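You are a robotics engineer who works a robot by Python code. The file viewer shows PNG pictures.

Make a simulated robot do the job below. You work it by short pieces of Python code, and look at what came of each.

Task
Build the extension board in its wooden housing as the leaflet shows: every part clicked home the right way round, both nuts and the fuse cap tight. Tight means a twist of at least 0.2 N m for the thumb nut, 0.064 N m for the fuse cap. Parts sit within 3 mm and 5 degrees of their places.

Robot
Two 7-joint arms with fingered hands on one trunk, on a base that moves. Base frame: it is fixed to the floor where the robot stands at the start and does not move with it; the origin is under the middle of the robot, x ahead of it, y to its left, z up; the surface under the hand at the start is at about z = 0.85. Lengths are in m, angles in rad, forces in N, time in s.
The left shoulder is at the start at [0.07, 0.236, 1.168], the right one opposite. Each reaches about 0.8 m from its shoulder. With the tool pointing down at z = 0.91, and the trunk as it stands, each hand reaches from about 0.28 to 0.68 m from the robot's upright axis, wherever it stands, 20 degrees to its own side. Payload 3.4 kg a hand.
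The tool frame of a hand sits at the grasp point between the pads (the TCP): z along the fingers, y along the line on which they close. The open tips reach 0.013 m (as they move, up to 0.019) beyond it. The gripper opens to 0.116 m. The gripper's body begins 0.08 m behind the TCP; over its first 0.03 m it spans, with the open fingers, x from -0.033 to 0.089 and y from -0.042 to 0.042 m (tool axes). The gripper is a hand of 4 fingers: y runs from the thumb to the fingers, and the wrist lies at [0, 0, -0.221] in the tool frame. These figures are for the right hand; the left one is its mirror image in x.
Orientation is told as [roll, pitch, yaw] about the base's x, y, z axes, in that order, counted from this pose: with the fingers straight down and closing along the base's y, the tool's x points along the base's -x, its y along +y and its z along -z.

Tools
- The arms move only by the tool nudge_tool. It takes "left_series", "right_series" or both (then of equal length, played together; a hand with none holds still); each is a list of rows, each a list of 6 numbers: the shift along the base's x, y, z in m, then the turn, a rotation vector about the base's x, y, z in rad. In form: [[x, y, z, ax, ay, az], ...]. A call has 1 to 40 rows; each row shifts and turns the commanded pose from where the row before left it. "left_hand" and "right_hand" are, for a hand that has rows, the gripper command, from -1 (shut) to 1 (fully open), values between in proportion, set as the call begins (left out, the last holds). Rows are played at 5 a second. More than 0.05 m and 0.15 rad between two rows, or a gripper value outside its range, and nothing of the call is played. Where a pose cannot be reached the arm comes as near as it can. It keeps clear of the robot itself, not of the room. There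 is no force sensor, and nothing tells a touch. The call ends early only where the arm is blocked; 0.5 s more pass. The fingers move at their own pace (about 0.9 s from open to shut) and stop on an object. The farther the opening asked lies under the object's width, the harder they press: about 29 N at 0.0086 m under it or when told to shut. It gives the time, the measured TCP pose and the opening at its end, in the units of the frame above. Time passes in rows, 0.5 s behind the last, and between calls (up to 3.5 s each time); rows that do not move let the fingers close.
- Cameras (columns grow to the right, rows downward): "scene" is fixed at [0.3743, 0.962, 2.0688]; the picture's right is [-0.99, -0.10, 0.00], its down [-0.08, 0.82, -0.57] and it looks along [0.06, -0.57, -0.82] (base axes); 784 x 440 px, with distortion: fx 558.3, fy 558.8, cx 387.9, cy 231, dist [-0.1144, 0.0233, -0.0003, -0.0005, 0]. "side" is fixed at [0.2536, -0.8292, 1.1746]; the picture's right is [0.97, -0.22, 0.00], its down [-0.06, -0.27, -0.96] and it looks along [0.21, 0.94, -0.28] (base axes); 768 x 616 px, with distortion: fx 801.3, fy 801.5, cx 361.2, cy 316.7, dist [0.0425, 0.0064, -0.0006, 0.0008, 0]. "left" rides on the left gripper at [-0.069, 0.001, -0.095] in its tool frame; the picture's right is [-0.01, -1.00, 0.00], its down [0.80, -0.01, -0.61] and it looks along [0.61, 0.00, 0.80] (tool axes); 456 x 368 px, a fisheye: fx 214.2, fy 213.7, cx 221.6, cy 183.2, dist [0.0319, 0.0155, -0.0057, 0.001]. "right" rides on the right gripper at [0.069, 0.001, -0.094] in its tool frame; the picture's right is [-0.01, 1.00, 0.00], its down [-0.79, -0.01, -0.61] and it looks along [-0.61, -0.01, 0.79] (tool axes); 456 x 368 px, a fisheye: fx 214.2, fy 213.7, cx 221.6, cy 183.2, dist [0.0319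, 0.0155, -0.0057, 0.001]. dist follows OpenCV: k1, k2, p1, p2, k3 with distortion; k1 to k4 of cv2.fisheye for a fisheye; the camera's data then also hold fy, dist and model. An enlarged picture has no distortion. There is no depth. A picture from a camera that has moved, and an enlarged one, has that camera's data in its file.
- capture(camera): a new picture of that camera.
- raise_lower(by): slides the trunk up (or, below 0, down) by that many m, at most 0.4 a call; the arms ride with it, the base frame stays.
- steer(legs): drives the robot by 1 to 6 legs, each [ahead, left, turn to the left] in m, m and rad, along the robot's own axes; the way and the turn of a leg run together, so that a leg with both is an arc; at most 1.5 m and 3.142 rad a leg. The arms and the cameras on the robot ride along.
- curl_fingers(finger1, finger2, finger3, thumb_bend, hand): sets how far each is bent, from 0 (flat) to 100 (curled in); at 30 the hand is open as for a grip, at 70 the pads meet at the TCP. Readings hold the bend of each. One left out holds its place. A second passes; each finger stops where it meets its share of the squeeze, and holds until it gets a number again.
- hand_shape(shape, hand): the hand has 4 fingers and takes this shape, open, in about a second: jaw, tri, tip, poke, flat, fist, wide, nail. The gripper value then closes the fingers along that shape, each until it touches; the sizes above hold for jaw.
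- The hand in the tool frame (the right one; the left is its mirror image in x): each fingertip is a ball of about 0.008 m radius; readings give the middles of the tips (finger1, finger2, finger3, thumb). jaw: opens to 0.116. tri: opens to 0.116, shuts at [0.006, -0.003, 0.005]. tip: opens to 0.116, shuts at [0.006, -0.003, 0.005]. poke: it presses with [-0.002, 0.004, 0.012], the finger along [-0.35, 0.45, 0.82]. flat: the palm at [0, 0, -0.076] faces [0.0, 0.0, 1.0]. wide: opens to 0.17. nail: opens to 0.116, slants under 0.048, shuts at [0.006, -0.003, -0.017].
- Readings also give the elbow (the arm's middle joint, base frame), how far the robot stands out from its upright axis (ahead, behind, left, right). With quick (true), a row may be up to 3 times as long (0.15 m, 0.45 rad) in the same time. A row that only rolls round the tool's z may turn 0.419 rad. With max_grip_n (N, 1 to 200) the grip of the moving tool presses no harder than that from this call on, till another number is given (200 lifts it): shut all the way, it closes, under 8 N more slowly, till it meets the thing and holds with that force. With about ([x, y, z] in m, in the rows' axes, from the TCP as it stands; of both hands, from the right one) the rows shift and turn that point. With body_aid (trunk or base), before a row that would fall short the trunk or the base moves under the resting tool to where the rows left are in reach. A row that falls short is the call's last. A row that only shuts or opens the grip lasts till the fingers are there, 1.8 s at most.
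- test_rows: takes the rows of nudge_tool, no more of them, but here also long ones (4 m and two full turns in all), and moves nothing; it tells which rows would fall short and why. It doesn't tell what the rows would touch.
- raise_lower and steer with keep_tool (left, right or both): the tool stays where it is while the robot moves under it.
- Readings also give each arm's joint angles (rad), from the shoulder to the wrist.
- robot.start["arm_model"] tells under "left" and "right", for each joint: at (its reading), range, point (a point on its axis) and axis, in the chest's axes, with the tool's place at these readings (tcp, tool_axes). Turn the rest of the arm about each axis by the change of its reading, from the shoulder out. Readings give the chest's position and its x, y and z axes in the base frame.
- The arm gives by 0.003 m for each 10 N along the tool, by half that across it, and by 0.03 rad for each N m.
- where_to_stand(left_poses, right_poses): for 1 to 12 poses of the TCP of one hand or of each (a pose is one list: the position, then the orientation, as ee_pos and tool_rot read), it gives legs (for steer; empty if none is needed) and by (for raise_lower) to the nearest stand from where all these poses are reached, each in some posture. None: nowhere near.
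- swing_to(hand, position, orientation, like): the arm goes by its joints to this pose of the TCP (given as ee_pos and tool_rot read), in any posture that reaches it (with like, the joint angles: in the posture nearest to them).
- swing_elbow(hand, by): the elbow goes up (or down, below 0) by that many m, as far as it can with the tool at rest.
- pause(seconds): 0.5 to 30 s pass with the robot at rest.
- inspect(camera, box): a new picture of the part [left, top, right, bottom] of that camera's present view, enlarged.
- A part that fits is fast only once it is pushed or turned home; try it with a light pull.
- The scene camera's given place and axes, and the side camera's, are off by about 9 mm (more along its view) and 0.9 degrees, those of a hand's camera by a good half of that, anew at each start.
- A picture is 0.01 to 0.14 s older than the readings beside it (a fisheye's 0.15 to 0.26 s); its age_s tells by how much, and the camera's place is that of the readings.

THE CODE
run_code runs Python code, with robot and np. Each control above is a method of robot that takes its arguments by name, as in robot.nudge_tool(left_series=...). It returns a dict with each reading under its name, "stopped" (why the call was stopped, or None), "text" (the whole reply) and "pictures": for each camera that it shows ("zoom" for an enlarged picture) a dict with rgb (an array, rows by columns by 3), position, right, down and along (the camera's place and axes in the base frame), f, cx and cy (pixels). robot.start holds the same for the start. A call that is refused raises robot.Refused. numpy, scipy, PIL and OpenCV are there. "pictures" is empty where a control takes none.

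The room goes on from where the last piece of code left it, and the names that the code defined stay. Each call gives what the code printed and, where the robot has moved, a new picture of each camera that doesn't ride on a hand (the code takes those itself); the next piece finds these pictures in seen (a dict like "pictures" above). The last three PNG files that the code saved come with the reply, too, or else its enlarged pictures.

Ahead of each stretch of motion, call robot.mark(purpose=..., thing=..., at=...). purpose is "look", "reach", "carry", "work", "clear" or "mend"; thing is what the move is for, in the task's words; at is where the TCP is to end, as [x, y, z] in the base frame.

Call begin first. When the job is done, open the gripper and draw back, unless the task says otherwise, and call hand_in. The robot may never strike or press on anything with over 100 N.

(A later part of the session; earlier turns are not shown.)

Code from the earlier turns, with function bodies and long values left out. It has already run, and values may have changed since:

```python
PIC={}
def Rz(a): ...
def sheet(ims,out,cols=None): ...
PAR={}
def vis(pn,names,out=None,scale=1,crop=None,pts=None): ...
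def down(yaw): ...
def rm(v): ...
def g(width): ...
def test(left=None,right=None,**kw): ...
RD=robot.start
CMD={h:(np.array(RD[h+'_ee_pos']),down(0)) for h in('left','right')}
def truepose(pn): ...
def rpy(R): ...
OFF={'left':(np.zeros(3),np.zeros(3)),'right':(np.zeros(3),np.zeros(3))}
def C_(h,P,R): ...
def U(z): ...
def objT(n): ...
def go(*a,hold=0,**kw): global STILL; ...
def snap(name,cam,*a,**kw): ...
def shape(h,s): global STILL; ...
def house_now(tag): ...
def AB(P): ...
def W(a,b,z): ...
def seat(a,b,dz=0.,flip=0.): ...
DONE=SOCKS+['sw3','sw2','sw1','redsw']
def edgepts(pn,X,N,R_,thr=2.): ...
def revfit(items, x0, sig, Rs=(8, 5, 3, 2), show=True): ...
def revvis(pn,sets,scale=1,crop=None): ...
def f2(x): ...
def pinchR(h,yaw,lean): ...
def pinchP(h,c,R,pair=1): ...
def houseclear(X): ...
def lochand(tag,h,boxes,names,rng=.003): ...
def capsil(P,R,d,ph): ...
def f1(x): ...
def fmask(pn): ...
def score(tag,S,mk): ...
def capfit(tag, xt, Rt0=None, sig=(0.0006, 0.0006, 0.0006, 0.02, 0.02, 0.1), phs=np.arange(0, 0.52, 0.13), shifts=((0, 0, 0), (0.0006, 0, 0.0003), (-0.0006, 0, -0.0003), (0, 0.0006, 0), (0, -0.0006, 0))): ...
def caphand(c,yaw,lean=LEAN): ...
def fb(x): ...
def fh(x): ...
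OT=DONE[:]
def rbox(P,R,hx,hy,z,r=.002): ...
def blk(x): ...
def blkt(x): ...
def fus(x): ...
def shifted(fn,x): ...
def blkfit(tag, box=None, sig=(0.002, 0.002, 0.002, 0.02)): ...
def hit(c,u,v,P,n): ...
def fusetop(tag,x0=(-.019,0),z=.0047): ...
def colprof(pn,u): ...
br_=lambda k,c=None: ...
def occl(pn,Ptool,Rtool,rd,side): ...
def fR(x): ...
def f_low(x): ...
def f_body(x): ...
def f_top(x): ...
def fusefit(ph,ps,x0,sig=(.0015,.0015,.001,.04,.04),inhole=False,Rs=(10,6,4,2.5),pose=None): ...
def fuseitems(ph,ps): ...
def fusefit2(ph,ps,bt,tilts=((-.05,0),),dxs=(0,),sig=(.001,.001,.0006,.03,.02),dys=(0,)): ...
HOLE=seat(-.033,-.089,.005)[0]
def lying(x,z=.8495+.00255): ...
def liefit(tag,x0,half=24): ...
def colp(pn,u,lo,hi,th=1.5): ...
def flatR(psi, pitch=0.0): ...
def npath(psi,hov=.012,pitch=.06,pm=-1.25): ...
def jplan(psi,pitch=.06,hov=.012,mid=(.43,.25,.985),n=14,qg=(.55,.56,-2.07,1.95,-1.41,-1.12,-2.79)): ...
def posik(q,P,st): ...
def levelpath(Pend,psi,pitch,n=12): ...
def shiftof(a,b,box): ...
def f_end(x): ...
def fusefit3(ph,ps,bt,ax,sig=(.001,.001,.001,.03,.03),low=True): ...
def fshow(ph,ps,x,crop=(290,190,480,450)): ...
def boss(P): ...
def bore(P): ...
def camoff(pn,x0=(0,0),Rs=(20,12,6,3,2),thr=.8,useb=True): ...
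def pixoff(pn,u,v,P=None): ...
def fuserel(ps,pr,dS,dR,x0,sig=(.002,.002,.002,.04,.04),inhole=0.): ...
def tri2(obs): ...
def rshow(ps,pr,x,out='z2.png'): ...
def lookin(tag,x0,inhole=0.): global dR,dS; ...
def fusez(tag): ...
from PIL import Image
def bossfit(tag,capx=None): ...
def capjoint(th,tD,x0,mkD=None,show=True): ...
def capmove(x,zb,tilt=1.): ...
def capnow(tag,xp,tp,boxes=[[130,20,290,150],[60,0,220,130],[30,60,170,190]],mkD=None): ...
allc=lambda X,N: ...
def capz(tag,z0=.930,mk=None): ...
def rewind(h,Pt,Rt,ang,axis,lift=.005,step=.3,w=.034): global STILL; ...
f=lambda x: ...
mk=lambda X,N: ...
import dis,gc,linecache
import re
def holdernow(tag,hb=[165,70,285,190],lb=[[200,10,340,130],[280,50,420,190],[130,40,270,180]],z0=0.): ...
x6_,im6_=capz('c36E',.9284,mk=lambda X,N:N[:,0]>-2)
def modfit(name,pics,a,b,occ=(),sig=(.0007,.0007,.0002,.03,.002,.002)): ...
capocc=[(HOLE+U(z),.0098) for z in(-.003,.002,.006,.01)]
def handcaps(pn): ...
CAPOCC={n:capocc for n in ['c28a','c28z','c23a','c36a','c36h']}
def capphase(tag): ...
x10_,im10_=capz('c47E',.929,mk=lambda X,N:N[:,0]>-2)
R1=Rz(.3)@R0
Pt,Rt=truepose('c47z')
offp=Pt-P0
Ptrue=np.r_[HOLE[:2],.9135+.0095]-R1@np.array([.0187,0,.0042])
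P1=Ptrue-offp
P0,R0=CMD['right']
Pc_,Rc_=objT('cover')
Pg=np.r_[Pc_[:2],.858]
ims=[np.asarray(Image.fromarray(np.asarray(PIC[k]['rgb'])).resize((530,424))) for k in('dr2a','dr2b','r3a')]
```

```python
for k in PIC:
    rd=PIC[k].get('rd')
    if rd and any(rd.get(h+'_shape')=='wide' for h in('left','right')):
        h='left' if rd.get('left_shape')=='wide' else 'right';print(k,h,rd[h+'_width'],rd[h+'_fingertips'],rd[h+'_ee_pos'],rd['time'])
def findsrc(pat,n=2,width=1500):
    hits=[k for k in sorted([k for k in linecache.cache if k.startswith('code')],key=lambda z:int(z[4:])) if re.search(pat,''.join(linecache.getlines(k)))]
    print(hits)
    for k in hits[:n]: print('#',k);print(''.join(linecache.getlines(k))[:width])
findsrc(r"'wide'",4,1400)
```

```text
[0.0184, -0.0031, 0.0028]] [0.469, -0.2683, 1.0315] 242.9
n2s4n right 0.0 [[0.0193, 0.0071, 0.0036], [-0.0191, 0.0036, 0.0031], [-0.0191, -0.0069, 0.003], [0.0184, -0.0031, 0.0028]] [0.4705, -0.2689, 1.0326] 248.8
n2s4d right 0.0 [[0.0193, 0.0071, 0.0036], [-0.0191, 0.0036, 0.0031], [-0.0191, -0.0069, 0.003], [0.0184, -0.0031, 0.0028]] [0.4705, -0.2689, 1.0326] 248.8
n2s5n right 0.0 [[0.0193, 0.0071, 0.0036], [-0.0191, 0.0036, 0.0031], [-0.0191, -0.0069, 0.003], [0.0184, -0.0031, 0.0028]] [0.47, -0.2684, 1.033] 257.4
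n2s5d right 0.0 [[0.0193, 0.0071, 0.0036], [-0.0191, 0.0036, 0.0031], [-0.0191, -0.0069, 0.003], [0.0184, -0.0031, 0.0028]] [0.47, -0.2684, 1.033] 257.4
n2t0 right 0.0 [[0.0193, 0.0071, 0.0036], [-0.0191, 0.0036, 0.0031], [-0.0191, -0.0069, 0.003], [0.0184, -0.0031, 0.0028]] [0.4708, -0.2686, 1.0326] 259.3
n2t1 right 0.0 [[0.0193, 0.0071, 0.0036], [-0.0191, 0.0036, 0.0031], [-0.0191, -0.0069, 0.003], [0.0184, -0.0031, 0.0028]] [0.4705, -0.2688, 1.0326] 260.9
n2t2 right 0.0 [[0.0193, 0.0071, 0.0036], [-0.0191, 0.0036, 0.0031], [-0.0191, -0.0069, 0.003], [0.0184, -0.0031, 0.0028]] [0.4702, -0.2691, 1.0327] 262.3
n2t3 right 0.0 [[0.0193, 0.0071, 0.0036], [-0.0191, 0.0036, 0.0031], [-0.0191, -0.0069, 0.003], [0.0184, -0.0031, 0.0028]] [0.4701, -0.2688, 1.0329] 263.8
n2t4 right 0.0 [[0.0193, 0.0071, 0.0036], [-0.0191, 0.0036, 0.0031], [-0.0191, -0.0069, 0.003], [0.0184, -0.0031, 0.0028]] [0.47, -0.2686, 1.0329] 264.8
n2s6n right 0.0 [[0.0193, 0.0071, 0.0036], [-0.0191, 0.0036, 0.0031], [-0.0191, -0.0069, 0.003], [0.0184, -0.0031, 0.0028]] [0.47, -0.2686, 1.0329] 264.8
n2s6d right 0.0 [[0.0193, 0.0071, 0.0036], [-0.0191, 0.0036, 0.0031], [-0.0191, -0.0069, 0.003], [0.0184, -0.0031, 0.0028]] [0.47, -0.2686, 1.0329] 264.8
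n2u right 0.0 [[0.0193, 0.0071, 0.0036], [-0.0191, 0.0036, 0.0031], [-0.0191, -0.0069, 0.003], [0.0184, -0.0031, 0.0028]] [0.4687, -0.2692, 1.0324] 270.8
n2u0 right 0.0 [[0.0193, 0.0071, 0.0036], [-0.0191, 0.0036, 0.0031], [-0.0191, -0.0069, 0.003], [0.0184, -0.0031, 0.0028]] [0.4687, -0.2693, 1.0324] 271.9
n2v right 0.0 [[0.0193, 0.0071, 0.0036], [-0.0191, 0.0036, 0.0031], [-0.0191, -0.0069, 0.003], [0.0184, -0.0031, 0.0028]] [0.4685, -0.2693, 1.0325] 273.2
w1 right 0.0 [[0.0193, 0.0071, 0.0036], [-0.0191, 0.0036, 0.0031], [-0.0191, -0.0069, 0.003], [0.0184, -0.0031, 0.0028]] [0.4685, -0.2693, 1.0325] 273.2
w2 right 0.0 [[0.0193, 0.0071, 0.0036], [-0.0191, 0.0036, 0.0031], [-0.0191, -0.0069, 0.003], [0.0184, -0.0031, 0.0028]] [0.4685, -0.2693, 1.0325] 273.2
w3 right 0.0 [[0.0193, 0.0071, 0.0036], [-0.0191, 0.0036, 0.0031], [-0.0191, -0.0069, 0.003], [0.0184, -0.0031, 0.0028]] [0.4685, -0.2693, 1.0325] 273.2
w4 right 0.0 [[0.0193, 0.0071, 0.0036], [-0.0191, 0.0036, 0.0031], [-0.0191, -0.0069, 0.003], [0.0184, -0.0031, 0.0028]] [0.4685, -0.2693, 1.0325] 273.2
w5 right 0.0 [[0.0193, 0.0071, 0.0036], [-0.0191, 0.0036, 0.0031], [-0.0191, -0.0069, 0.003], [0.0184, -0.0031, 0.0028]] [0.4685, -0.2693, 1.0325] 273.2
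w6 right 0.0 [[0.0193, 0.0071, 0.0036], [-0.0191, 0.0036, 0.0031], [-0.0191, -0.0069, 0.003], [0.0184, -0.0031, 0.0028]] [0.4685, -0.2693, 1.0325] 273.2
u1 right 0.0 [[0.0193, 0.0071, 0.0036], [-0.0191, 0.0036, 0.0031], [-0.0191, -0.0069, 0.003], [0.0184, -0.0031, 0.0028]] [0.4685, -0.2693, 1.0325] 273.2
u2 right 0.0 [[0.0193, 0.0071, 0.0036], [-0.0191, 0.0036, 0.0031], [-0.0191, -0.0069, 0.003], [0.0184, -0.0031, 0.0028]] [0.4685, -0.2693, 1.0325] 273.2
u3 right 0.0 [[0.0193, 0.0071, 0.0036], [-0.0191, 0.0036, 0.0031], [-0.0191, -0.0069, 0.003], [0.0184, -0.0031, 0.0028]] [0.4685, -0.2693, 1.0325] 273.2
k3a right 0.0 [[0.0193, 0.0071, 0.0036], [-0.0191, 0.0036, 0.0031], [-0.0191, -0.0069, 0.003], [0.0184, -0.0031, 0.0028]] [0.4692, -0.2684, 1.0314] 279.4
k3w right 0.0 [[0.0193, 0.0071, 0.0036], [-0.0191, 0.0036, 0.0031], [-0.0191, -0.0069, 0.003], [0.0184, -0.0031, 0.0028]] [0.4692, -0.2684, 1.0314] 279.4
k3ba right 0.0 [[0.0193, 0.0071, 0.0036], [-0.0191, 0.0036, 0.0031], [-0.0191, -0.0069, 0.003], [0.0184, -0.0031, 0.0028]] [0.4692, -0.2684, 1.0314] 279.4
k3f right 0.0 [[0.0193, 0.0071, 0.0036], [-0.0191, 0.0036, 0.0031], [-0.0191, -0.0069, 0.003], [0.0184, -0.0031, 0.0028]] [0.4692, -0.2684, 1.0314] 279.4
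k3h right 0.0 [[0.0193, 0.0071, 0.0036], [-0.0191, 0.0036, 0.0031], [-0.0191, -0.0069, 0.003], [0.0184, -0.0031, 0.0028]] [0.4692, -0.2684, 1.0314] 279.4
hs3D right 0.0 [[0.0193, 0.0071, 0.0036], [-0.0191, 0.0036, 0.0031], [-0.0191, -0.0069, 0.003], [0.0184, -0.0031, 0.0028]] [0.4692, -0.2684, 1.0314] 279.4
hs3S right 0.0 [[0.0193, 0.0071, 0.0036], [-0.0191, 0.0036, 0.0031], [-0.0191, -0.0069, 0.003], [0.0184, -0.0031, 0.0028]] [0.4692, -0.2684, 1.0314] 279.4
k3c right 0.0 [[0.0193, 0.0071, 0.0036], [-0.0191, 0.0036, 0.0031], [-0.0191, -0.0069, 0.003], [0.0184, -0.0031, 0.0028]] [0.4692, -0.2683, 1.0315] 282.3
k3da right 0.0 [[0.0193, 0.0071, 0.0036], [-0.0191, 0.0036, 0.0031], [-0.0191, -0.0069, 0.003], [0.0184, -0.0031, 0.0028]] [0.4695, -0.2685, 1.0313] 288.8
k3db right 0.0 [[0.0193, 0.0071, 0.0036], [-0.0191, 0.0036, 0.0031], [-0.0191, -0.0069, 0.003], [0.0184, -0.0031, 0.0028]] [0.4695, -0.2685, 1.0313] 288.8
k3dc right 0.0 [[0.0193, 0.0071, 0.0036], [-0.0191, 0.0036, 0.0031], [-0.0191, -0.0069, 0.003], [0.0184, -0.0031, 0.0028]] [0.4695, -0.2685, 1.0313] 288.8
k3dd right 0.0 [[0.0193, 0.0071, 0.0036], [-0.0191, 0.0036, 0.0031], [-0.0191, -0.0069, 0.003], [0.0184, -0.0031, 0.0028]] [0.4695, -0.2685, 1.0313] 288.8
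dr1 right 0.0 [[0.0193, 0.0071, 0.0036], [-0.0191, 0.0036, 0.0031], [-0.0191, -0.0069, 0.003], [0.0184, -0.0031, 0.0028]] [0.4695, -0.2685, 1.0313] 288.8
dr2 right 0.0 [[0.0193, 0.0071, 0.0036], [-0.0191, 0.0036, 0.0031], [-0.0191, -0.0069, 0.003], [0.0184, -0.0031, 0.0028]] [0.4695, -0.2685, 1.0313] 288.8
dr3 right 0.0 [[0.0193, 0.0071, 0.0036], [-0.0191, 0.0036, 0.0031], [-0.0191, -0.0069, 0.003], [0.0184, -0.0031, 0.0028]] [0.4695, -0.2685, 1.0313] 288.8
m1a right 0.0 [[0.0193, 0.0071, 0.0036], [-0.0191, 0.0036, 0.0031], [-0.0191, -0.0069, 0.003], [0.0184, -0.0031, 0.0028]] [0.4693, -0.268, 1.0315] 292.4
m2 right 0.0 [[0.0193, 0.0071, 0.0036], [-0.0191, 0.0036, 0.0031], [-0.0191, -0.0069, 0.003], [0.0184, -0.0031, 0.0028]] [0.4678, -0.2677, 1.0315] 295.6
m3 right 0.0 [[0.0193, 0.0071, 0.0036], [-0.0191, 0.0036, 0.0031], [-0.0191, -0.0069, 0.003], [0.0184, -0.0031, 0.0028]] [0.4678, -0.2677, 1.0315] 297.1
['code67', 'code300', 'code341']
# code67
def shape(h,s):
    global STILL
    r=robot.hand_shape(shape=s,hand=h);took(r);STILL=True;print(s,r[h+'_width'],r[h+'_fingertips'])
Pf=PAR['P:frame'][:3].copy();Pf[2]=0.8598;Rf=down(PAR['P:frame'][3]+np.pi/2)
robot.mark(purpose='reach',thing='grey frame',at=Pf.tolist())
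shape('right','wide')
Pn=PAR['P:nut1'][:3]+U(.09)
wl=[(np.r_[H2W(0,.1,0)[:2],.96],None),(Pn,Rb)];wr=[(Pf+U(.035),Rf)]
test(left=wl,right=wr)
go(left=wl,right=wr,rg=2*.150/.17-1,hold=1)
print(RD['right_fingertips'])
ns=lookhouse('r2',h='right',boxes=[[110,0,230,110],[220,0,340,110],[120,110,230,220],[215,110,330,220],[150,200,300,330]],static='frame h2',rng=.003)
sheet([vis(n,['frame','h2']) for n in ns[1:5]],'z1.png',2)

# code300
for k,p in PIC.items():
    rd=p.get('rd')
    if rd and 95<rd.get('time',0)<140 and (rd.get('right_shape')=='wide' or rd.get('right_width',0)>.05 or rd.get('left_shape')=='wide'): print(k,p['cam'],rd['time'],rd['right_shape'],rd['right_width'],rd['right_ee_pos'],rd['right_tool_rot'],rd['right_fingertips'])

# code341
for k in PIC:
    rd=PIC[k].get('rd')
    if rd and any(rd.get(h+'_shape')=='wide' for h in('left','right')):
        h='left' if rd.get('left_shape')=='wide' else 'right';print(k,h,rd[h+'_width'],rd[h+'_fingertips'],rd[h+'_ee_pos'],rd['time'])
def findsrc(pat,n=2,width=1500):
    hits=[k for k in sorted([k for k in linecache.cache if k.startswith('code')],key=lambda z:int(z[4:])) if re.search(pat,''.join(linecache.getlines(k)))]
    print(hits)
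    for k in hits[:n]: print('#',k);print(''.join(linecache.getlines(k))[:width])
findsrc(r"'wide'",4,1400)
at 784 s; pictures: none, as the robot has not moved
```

```python
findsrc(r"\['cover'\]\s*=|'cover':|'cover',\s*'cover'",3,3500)
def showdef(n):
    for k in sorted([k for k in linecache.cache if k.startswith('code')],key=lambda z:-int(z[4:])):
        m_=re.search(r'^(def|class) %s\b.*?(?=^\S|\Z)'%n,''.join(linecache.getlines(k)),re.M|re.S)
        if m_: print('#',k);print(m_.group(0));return
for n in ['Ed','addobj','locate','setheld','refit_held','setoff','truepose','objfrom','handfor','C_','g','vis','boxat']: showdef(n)
```

```text
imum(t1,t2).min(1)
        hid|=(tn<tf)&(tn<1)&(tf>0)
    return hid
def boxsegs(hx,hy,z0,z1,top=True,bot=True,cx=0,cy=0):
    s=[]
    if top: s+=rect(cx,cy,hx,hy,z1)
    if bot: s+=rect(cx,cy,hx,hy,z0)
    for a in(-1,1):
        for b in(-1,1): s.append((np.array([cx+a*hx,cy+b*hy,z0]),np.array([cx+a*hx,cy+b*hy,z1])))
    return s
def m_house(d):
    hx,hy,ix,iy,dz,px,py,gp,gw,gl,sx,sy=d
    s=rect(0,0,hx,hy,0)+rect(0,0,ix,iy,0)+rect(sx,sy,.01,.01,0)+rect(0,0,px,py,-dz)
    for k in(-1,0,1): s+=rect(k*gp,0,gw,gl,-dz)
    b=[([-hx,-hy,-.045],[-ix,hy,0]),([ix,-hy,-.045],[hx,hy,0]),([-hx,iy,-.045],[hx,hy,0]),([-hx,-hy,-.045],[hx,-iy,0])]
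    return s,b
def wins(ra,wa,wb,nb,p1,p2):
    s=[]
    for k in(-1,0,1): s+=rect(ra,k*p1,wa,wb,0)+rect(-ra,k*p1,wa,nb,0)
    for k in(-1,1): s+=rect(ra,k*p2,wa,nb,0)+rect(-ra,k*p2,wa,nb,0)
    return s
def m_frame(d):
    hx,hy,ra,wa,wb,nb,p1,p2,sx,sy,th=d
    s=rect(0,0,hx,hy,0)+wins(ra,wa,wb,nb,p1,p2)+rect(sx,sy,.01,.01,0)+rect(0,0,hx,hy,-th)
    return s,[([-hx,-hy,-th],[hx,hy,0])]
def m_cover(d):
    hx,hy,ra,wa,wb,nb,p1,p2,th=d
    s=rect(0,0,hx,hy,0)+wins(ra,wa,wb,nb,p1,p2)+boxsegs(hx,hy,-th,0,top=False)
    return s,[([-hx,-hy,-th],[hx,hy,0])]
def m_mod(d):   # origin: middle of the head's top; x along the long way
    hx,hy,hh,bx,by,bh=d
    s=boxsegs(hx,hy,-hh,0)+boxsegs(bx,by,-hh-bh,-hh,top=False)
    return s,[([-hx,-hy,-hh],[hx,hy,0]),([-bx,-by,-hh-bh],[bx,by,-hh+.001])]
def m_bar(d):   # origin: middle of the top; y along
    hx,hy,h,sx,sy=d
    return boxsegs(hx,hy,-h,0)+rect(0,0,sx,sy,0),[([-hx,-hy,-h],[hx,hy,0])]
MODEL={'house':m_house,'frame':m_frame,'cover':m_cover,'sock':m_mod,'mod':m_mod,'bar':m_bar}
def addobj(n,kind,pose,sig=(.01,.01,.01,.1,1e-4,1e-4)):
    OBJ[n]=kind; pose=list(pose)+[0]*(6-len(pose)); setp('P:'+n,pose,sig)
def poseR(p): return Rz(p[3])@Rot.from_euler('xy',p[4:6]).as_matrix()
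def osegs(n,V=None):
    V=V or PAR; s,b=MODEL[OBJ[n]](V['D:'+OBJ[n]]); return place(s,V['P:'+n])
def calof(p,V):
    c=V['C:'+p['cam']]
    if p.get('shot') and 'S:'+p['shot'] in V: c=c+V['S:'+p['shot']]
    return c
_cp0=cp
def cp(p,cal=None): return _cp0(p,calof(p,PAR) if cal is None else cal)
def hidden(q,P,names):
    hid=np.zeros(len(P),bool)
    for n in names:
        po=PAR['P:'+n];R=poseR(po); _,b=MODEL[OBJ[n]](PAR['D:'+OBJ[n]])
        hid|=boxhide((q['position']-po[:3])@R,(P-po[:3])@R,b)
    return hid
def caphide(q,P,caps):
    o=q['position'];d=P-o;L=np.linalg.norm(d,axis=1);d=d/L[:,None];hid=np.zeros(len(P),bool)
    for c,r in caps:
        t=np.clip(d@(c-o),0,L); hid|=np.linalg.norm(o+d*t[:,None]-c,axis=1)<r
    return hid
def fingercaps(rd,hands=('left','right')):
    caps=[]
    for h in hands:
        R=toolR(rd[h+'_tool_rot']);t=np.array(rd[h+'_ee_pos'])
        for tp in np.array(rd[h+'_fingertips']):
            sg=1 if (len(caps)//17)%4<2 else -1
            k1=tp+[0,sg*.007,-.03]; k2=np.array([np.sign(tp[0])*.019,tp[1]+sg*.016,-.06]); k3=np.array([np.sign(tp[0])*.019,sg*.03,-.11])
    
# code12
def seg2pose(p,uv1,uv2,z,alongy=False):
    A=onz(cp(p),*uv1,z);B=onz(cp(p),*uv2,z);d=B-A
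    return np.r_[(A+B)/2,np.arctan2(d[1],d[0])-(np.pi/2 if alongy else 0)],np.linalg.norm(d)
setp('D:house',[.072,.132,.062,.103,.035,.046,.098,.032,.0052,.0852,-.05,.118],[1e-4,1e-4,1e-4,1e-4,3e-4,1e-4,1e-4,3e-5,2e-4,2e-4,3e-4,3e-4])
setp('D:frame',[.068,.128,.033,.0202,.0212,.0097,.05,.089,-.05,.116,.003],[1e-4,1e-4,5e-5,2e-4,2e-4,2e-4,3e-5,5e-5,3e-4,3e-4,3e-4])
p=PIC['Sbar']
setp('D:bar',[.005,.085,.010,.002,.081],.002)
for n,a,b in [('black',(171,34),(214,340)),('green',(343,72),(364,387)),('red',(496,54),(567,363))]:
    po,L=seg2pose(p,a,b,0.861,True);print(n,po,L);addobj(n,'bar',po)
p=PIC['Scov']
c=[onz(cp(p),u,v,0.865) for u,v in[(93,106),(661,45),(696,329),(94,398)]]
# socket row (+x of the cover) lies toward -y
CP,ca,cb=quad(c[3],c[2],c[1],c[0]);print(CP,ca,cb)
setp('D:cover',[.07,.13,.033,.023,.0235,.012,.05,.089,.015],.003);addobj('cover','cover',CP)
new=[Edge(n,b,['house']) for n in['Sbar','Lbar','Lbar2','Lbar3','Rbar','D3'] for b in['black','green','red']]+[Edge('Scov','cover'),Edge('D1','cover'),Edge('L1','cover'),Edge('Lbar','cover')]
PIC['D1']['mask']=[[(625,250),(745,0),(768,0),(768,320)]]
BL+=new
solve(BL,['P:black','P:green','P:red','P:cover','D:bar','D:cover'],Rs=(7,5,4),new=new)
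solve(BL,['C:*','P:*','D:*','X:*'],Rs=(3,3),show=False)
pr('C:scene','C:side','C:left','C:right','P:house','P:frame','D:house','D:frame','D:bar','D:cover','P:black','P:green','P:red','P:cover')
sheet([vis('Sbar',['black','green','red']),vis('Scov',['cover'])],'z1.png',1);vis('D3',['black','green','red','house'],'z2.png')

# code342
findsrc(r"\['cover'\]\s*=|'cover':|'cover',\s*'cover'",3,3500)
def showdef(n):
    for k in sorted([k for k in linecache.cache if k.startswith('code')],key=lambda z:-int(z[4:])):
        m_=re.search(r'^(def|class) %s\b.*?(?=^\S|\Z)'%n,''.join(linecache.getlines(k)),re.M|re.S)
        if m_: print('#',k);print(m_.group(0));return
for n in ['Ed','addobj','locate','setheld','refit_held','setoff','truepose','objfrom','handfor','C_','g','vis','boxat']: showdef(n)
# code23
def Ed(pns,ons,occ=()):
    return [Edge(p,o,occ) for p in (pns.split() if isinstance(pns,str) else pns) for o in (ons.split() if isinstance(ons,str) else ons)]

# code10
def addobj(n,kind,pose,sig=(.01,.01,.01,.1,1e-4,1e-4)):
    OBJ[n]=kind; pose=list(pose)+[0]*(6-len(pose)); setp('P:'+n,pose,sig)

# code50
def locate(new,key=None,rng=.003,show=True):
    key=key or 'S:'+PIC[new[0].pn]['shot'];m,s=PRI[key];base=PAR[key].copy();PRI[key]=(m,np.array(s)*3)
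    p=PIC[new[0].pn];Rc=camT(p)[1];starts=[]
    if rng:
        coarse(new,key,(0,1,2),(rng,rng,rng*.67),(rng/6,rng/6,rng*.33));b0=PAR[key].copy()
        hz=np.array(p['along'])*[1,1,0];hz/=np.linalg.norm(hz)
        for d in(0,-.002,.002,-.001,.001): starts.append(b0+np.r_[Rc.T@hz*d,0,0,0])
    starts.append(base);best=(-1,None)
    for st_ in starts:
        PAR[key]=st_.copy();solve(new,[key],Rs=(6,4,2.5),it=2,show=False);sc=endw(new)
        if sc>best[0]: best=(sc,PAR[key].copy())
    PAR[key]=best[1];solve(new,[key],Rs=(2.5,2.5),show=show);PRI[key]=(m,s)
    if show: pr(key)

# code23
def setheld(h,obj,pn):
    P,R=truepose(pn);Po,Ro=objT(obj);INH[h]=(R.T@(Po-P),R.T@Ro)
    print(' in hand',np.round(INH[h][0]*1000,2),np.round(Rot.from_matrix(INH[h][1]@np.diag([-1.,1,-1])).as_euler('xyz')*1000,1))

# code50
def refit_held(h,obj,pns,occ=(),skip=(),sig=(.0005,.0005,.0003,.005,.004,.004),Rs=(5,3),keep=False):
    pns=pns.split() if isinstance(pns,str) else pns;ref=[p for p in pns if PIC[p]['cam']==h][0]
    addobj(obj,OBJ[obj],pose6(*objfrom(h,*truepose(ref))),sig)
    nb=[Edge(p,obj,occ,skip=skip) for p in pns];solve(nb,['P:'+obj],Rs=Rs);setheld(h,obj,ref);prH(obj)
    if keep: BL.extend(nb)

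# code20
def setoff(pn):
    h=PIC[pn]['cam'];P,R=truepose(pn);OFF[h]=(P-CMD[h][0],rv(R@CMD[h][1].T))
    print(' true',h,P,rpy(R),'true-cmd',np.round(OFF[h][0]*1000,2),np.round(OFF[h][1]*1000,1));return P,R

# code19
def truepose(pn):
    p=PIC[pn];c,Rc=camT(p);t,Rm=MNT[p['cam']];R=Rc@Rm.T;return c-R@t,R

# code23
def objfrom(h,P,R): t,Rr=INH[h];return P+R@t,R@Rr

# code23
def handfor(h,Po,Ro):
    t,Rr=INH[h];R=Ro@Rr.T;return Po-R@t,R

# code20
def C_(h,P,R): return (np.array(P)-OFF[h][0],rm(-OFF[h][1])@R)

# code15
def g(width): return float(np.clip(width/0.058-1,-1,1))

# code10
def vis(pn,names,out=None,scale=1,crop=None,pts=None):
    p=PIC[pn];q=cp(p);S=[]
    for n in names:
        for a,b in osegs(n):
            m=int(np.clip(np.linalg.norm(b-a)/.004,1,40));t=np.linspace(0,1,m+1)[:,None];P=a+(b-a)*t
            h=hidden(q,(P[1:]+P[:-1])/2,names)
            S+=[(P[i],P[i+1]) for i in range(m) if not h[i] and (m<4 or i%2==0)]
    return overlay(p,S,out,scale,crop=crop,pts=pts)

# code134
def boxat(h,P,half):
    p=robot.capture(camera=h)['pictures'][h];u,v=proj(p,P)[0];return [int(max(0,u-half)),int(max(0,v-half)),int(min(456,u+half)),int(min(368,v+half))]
at 784 s; pictures: none, as the robot has not moved
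```

```python
seen_=set()
for k in PIC:
    rd=PIC[k].get('rd')
    if rd and rd.get('right_shape')=='wide' and rd['right_width']>.1 and rd['time'] not in seen_:
        seen_.add(rd['time']);print(k,rd['time'],rd['right_width'],rd['right_fingertips'],rd['right_ee_pos'])
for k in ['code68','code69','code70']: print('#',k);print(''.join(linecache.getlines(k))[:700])
print(PAR['D:cover']*1000,PAR['D:mod']*1000,PAR['D:sock']*1000,PAR['D:frame']*1000)
r=robot.inspect(camera='side',box=[300,270,385,325]);Image.fromarray(r['pictures']['zoom']['rgb']).save('z1.png')
r=robot.inspect(camera='side',box=[365,275,480,365]);Image.fromarray(r['pictures']['zoom']['rgb']).save('z2.png')
```

```text
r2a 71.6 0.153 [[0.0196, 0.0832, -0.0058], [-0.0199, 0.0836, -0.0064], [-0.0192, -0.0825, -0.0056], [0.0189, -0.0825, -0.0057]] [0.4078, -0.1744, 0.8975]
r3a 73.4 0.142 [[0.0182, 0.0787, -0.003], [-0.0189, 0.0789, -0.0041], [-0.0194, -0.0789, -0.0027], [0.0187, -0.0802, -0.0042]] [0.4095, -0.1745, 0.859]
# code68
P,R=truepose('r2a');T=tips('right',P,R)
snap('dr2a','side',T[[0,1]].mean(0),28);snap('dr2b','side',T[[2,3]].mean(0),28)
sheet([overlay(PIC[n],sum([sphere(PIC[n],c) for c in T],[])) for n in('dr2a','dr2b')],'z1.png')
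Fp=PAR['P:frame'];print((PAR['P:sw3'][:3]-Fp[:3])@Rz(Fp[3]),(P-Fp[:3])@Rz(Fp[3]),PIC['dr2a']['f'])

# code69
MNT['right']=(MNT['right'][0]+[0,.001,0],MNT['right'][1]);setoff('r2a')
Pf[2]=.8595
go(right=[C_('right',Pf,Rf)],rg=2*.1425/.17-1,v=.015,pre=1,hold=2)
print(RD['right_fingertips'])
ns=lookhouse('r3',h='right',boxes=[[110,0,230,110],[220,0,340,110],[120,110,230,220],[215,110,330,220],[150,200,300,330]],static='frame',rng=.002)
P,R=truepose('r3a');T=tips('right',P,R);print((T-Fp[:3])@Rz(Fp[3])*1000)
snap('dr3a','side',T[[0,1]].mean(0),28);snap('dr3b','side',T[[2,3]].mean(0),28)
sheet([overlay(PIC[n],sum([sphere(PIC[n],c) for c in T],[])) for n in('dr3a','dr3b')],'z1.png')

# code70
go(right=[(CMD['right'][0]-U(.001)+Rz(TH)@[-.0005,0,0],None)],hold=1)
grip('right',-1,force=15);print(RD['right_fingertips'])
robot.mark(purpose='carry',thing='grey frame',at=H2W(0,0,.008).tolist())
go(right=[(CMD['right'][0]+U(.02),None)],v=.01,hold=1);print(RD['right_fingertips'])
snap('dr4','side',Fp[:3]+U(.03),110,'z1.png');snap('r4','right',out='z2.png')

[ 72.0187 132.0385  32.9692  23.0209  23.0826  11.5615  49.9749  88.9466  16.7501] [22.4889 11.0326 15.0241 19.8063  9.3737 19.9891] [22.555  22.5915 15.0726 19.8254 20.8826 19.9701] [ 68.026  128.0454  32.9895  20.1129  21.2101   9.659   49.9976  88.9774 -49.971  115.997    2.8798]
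at 784 s; pictures: z1.png, z2.png
```

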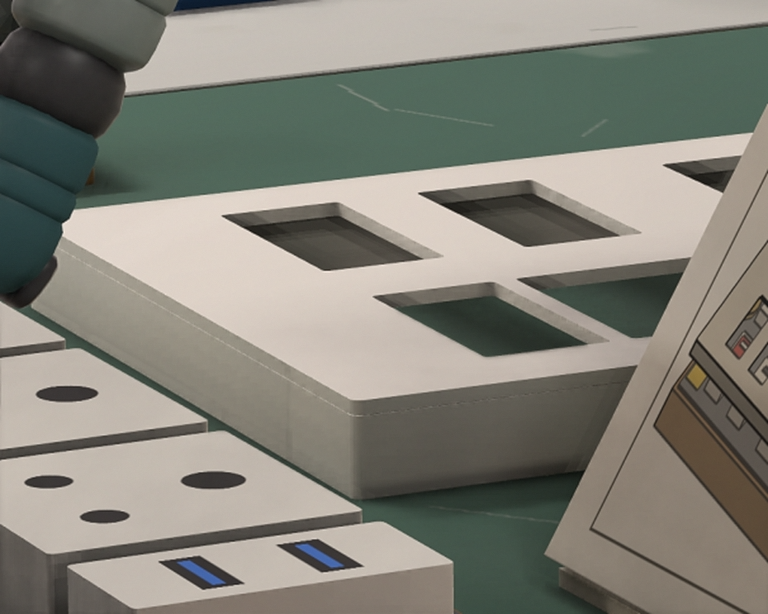

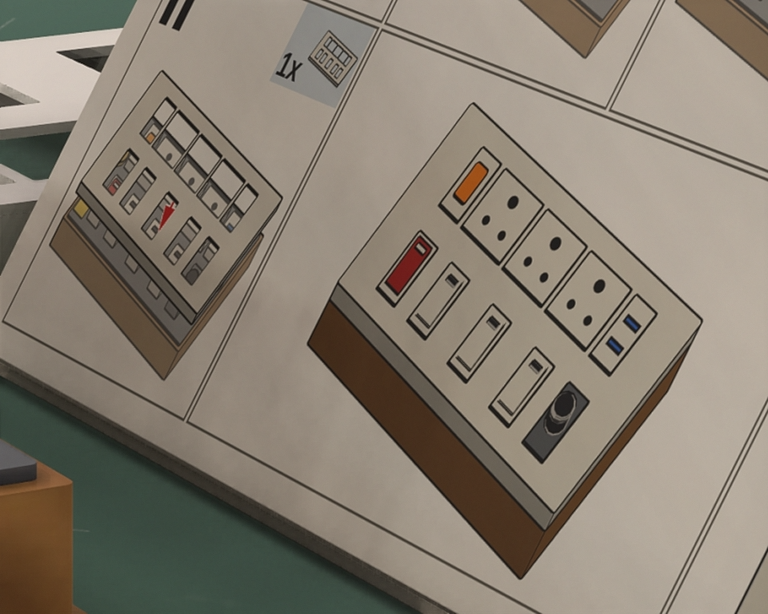

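```python
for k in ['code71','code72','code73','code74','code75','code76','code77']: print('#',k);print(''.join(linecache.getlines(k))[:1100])
seen_=set()
for k in PIC:
    rd=PIC[k].get('rd')
    if rd and 75<rd.get('time',0)<125 and .06<rd['right_width']<.1 and rd['time'] not in seen_:
        seen_.add(rd['time']);print(k,PIC[k]['cam'],rd['time'],rd['right_width'],rd['right_fingertips'],rd['right_ee_pos'],rd['right_tool_rot'])
ims=[np.asarray(Image.fromarray(np.asarray(PIC[k]['rgb'])).resize((530,424))) for k in('d6','d7','f8d')];sheet(ims,'z1.png')
```

```text
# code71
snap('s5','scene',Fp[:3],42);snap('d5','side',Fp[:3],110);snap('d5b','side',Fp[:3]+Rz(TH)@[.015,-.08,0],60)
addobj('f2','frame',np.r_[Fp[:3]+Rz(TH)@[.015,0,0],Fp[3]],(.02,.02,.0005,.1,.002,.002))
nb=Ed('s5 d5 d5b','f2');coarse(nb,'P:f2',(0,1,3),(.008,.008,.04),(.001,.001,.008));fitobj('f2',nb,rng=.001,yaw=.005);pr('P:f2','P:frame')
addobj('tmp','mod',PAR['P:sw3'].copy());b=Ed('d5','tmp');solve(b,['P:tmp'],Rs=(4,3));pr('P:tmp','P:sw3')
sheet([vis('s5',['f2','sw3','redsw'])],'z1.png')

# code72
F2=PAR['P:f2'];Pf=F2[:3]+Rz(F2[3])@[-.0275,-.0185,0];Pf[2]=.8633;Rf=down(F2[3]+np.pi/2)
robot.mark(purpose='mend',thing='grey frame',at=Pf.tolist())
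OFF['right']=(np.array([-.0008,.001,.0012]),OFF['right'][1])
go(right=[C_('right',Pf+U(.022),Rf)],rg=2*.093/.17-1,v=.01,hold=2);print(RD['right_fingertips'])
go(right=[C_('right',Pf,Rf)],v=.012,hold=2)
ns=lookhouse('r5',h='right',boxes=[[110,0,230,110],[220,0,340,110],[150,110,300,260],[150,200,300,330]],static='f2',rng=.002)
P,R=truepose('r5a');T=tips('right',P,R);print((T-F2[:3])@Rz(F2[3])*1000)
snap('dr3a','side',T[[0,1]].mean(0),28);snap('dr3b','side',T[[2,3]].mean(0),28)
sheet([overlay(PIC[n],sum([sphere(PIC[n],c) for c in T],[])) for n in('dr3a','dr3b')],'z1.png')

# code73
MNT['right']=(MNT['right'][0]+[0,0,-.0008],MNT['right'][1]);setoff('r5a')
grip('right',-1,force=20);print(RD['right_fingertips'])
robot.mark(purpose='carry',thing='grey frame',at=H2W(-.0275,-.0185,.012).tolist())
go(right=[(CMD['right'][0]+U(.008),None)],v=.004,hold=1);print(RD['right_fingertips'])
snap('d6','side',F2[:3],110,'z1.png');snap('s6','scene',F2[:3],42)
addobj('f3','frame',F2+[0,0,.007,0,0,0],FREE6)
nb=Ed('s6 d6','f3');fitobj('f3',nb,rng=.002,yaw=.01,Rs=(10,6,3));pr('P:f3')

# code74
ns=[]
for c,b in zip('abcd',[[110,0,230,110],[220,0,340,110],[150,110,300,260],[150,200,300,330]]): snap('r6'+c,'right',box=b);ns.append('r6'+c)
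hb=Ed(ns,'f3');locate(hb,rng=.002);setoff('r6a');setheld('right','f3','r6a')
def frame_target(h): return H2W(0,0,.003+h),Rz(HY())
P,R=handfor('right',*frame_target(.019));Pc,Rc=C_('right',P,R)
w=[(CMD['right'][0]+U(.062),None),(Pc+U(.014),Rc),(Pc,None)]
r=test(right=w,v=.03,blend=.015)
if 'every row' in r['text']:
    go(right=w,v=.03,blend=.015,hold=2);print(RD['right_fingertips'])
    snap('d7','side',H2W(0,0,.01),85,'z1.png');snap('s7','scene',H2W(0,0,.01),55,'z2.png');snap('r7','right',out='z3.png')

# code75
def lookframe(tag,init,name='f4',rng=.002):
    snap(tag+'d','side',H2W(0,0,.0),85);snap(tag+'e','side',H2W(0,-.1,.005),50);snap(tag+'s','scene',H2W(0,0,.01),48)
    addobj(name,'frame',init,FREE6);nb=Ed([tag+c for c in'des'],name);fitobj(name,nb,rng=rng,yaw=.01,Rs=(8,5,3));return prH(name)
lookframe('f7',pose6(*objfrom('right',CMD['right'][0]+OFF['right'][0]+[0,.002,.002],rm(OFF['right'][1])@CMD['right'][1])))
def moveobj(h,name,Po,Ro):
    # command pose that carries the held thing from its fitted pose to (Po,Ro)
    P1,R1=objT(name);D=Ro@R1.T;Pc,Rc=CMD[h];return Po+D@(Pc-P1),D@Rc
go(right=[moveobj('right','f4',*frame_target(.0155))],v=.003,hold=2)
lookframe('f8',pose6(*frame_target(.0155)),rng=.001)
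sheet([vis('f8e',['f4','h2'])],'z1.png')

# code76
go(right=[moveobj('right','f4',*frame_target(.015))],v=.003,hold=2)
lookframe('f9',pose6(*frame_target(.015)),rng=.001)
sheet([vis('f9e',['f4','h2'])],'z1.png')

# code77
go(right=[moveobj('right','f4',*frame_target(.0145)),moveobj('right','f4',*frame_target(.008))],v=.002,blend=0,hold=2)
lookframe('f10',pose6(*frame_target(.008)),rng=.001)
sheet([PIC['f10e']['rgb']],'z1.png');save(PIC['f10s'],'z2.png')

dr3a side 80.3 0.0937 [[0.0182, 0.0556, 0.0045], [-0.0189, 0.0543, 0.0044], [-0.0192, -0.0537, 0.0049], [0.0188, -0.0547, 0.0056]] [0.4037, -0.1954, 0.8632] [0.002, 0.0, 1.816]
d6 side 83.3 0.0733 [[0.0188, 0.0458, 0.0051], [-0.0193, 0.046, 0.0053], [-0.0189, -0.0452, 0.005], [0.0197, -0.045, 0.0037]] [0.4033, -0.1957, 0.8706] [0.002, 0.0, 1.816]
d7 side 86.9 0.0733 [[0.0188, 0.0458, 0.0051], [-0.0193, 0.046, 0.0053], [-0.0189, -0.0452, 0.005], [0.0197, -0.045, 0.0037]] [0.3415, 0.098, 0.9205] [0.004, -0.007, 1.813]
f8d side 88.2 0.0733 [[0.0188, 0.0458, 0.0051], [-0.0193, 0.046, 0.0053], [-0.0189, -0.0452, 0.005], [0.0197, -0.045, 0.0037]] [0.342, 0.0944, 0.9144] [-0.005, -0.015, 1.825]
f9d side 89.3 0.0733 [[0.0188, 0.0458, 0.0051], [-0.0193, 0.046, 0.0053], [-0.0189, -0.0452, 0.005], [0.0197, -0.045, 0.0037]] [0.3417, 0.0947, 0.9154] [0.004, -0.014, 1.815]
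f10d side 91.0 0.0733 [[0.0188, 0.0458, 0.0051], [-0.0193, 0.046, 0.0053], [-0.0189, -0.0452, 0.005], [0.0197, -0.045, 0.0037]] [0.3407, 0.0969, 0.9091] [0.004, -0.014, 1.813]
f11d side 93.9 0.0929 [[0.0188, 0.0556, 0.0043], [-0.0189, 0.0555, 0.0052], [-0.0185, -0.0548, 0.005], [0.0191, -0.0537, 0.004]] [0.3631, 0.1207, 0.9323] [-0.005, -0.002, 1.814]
at 784 s; pictures: z1.png
```

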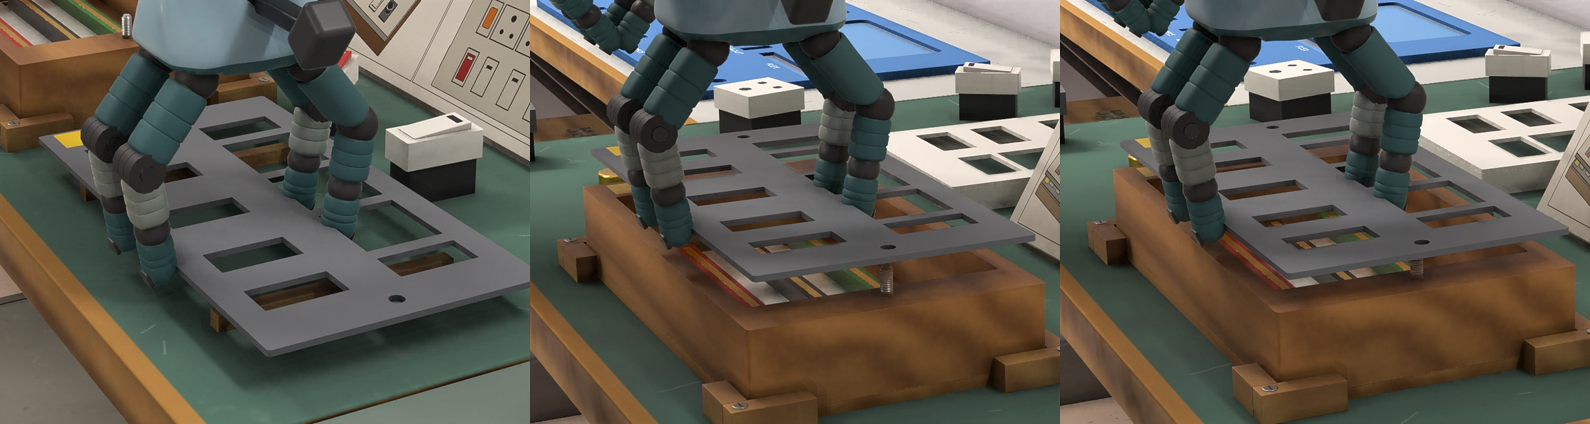

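```python
OFF['left']=(np.array([-.0025,-.002,.005]),np.array([-.013,.001,.011]))
def covergrasp(h=0.,name='cover',d=.0022,roll=.025):
    Po,Ro=objT(name);R=Ro@down(np.pi/2)@rm(np.array([roll,0,0]))
    if (R@np.array([0,1.,0]))[2]>0: R=Ro@down(np.pi/2)@rm(np.array([-roll,0,0]))
    inner=Po+Ro@np.array([.018,-.019,-d]);return inner-R@np.array([0,-.049,.0048])+U(h),R
Pg,Rg=covergrasp();print(AB(Pg),rpy(Rg))
RP=W(.385,-.165,.99);RR=pinchR('right',-1.33,.1)
wl=[C_('left',Pg+U(.03),Rg)];wr=[(RP,RR)]
t=test(left=wl,right=wr)
if 'every row is in reach' in t:
    robot.mark(purpose='reach',thing='white cover',at=[float(x) for x in Pg])
    shape('left','jaw')
    go(left=wl,right=wr,lg=g(.094),v=.03,hold=3)
    b=robot.capture(camera='left')['pictures']['left']['rgb'];Image.fromarray(b).resize((912,736),Image.LANCZOS).save('z3.png')
    b=robot.capture(camera='right')['pictures']['right']['rgb'];Image.fromarray(b).resize((912,736),Image.LANCZOS).save('z2.png')
    print(RD['left_fingertips'],RD['chest position'])
```

```text
[0.644  0.2665 0.8678] [-0.025  -0.      0.2236]
6 rows: every row is in reach
left fingertips at the last pose, as now bent (base frame): [[0.579, 0.431, 0.914], [0.542, 0.423, 0.915], [0.549, 0.394, 0.915], [0.586, 0.402, 0.915]]
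right fingertips at the last pose, as now bent (base frame): [[0.426, -0.048, 0.984], [0.435, -0.085, 0.988], [0.398, -0.095, 0.988], [0.388, -0.058, 0.985]]
jaw 0.1126 [[-0.0193, 0.0626, 0.0054], [0.0188, 0.0625, 0.0048], [0.0191, -0.0631, 0.0046], [-0.0194, -0.0649, 0.0047]]
  left t=787.0 [0.5638 0.4109 0.8973] [-0.021  0.005  0.223] w 0.0949 meas-cmd [-1.7 -2.   4.5] [-10.2   6.8  10.4]
    q [ 1.24  0.58 -1.74  1.09 -1.64  1.12 -1.04] elb [0.2937, 0.4764, 1.2496]
  right t=787.0 [ 0.4114 -0.0727  0.9911] [-0.003 -0.096 -1.33 ] w 0.0219 meas-cmd [-1.6 -3.1  1.1] [ 3.2  3.9 -0.3]
    q [ 0.93  1.09 -1.46  2.44  1.02 -1.6   1.36] elb [0.3891, -0.3547, 1.2455]
[[-0.0185, 0.0553, 0.0044], [0.0194, 0.0555, 0.005], [0.0182, -0.0536, 0.0051], [-0.0196, -0.0555, 0.005]] [0.0915, 0.0529, 1.3345]
at 787 s; pictures: scene, side, z3.png, z2.png
```

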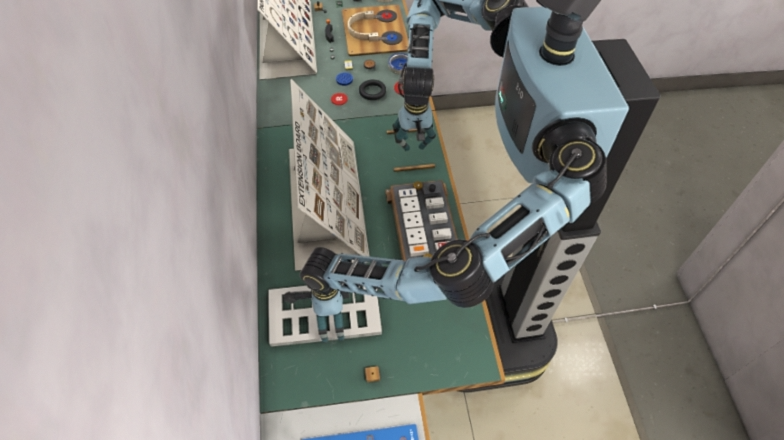

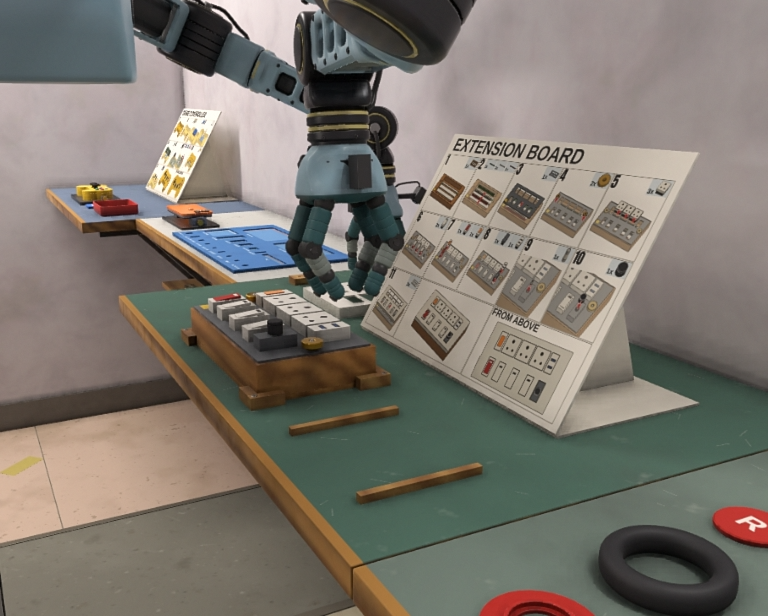

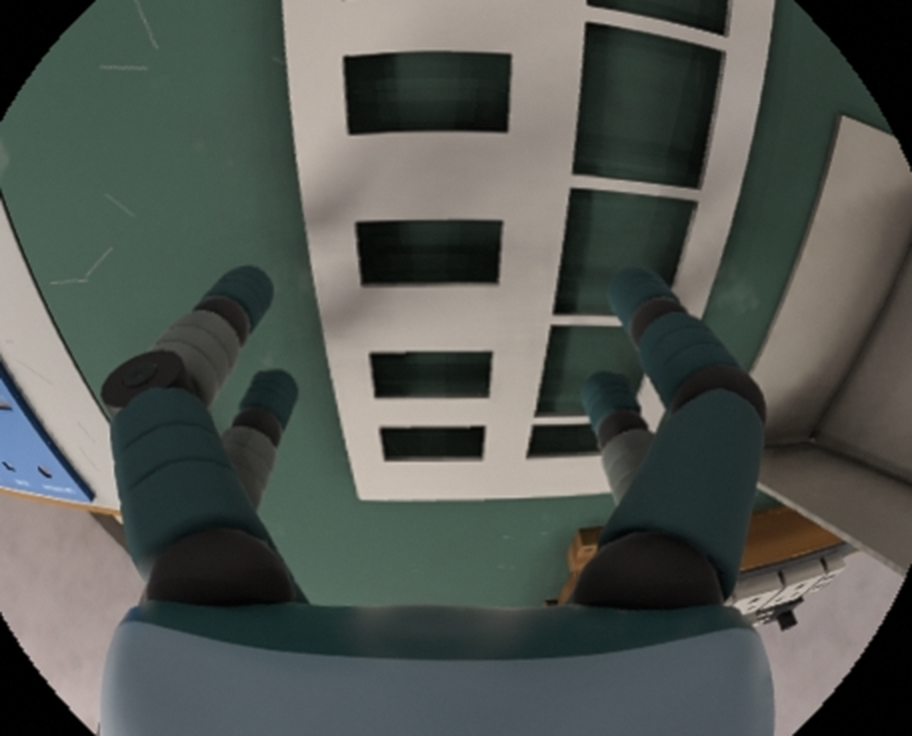

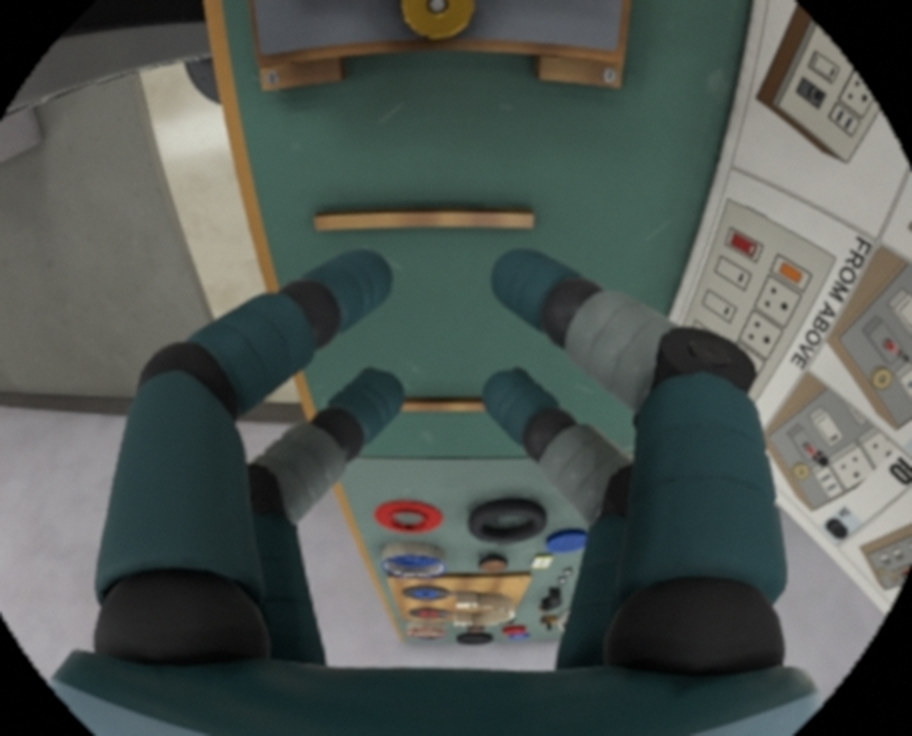

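```python
CB=[[130,0,280,130],[260,0,400,130],[150,100,300,260],[230,110,370,250]]
ns=lochand('v1','left',CB,['cover'],rng=.004)
Pt,Rt=truepose('v1a');Po,Ro=objT('cover');print('tips in cover',np.round((np.array([Pt+Rt@t_ for t_ in np.array(RD['left_fingertips'])])-Po)@Ro*1000,1))
sheet([vis(n,['cover']) for n in ns[:3]],'z1.png')
old=PAR['P:f5'].copy();house_now('v1h');new_=PAR['P:f5'].copy();print('frame moved',np.round(Rz(.238).T@(new_-old)[:3]*1000,2),(new_-old)[3]*1000)
SEATS={n:(Rz(old[3]).T@(PAR['P:'+n][:3]-old[:3]))[:2].round(3) for n in DONE};print(SEATS)
def reseat():
    for n,(a_,b_) in SEATS.items():
        P_,R_=seat(a_,b_);y=PAR['P:'+n][3];k=np.round((y-PAR['P:f5'][3])/np.pi);PAR['P:'+n][:]=np.r_[P_,PAR['P:f5'][3]+k*np.pi,0,0]
reseat();HOLE=seat(-.033,-.089,.005)[0]
snap('v1D','side',seat(0,-.05)[0],62);snap('v1E','side',seat(0,.05)[0],56)
sheet([vis('v1D',DONE+['f5']),vis('v1E',DONE+['f5'])],'z2.png')
```

```text
fit [0.27 0.29 0.21 0.21]
 true left [0.5631 0.4101 0.8978] [-0.0181  0.0075  0.221 ] true-cmd [-2.38 -2.76  5.  ] [-7.8  9.8  8.4]
tips in cover [[-85.5  -0.4  25.8]
 [-85.8 -38.4  25.5]
 [ 23.3 -37.4  27.4]
 [ 25.3   0.4  27.2]]
 frame at [-0.27  1.83] 1.0 [0.48 0.81]
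frame moved [ 0.06  0.63 -0.09] -1.7656880229846017
{'sock1': array([ 0.033, -0.05 ]), 'sock2': array([0.033, 0.   ]), 'sock3': array([0.033, 0.05 ]), 'sw3': array([-0.033, -0.05 ]), 'sw2': array([-0.033,  0.05 ]), 'sw1': array([-0.033, -0.   ]), 'redsw': array([-0.033,  0.089]), 'lamp': array([0.033, 0.089]), 'usb': array([ 0.033, -0.089]), 'holder': array([-0.033, -0.089])}
at 787 s; pictures: z1.png, z2.png
```

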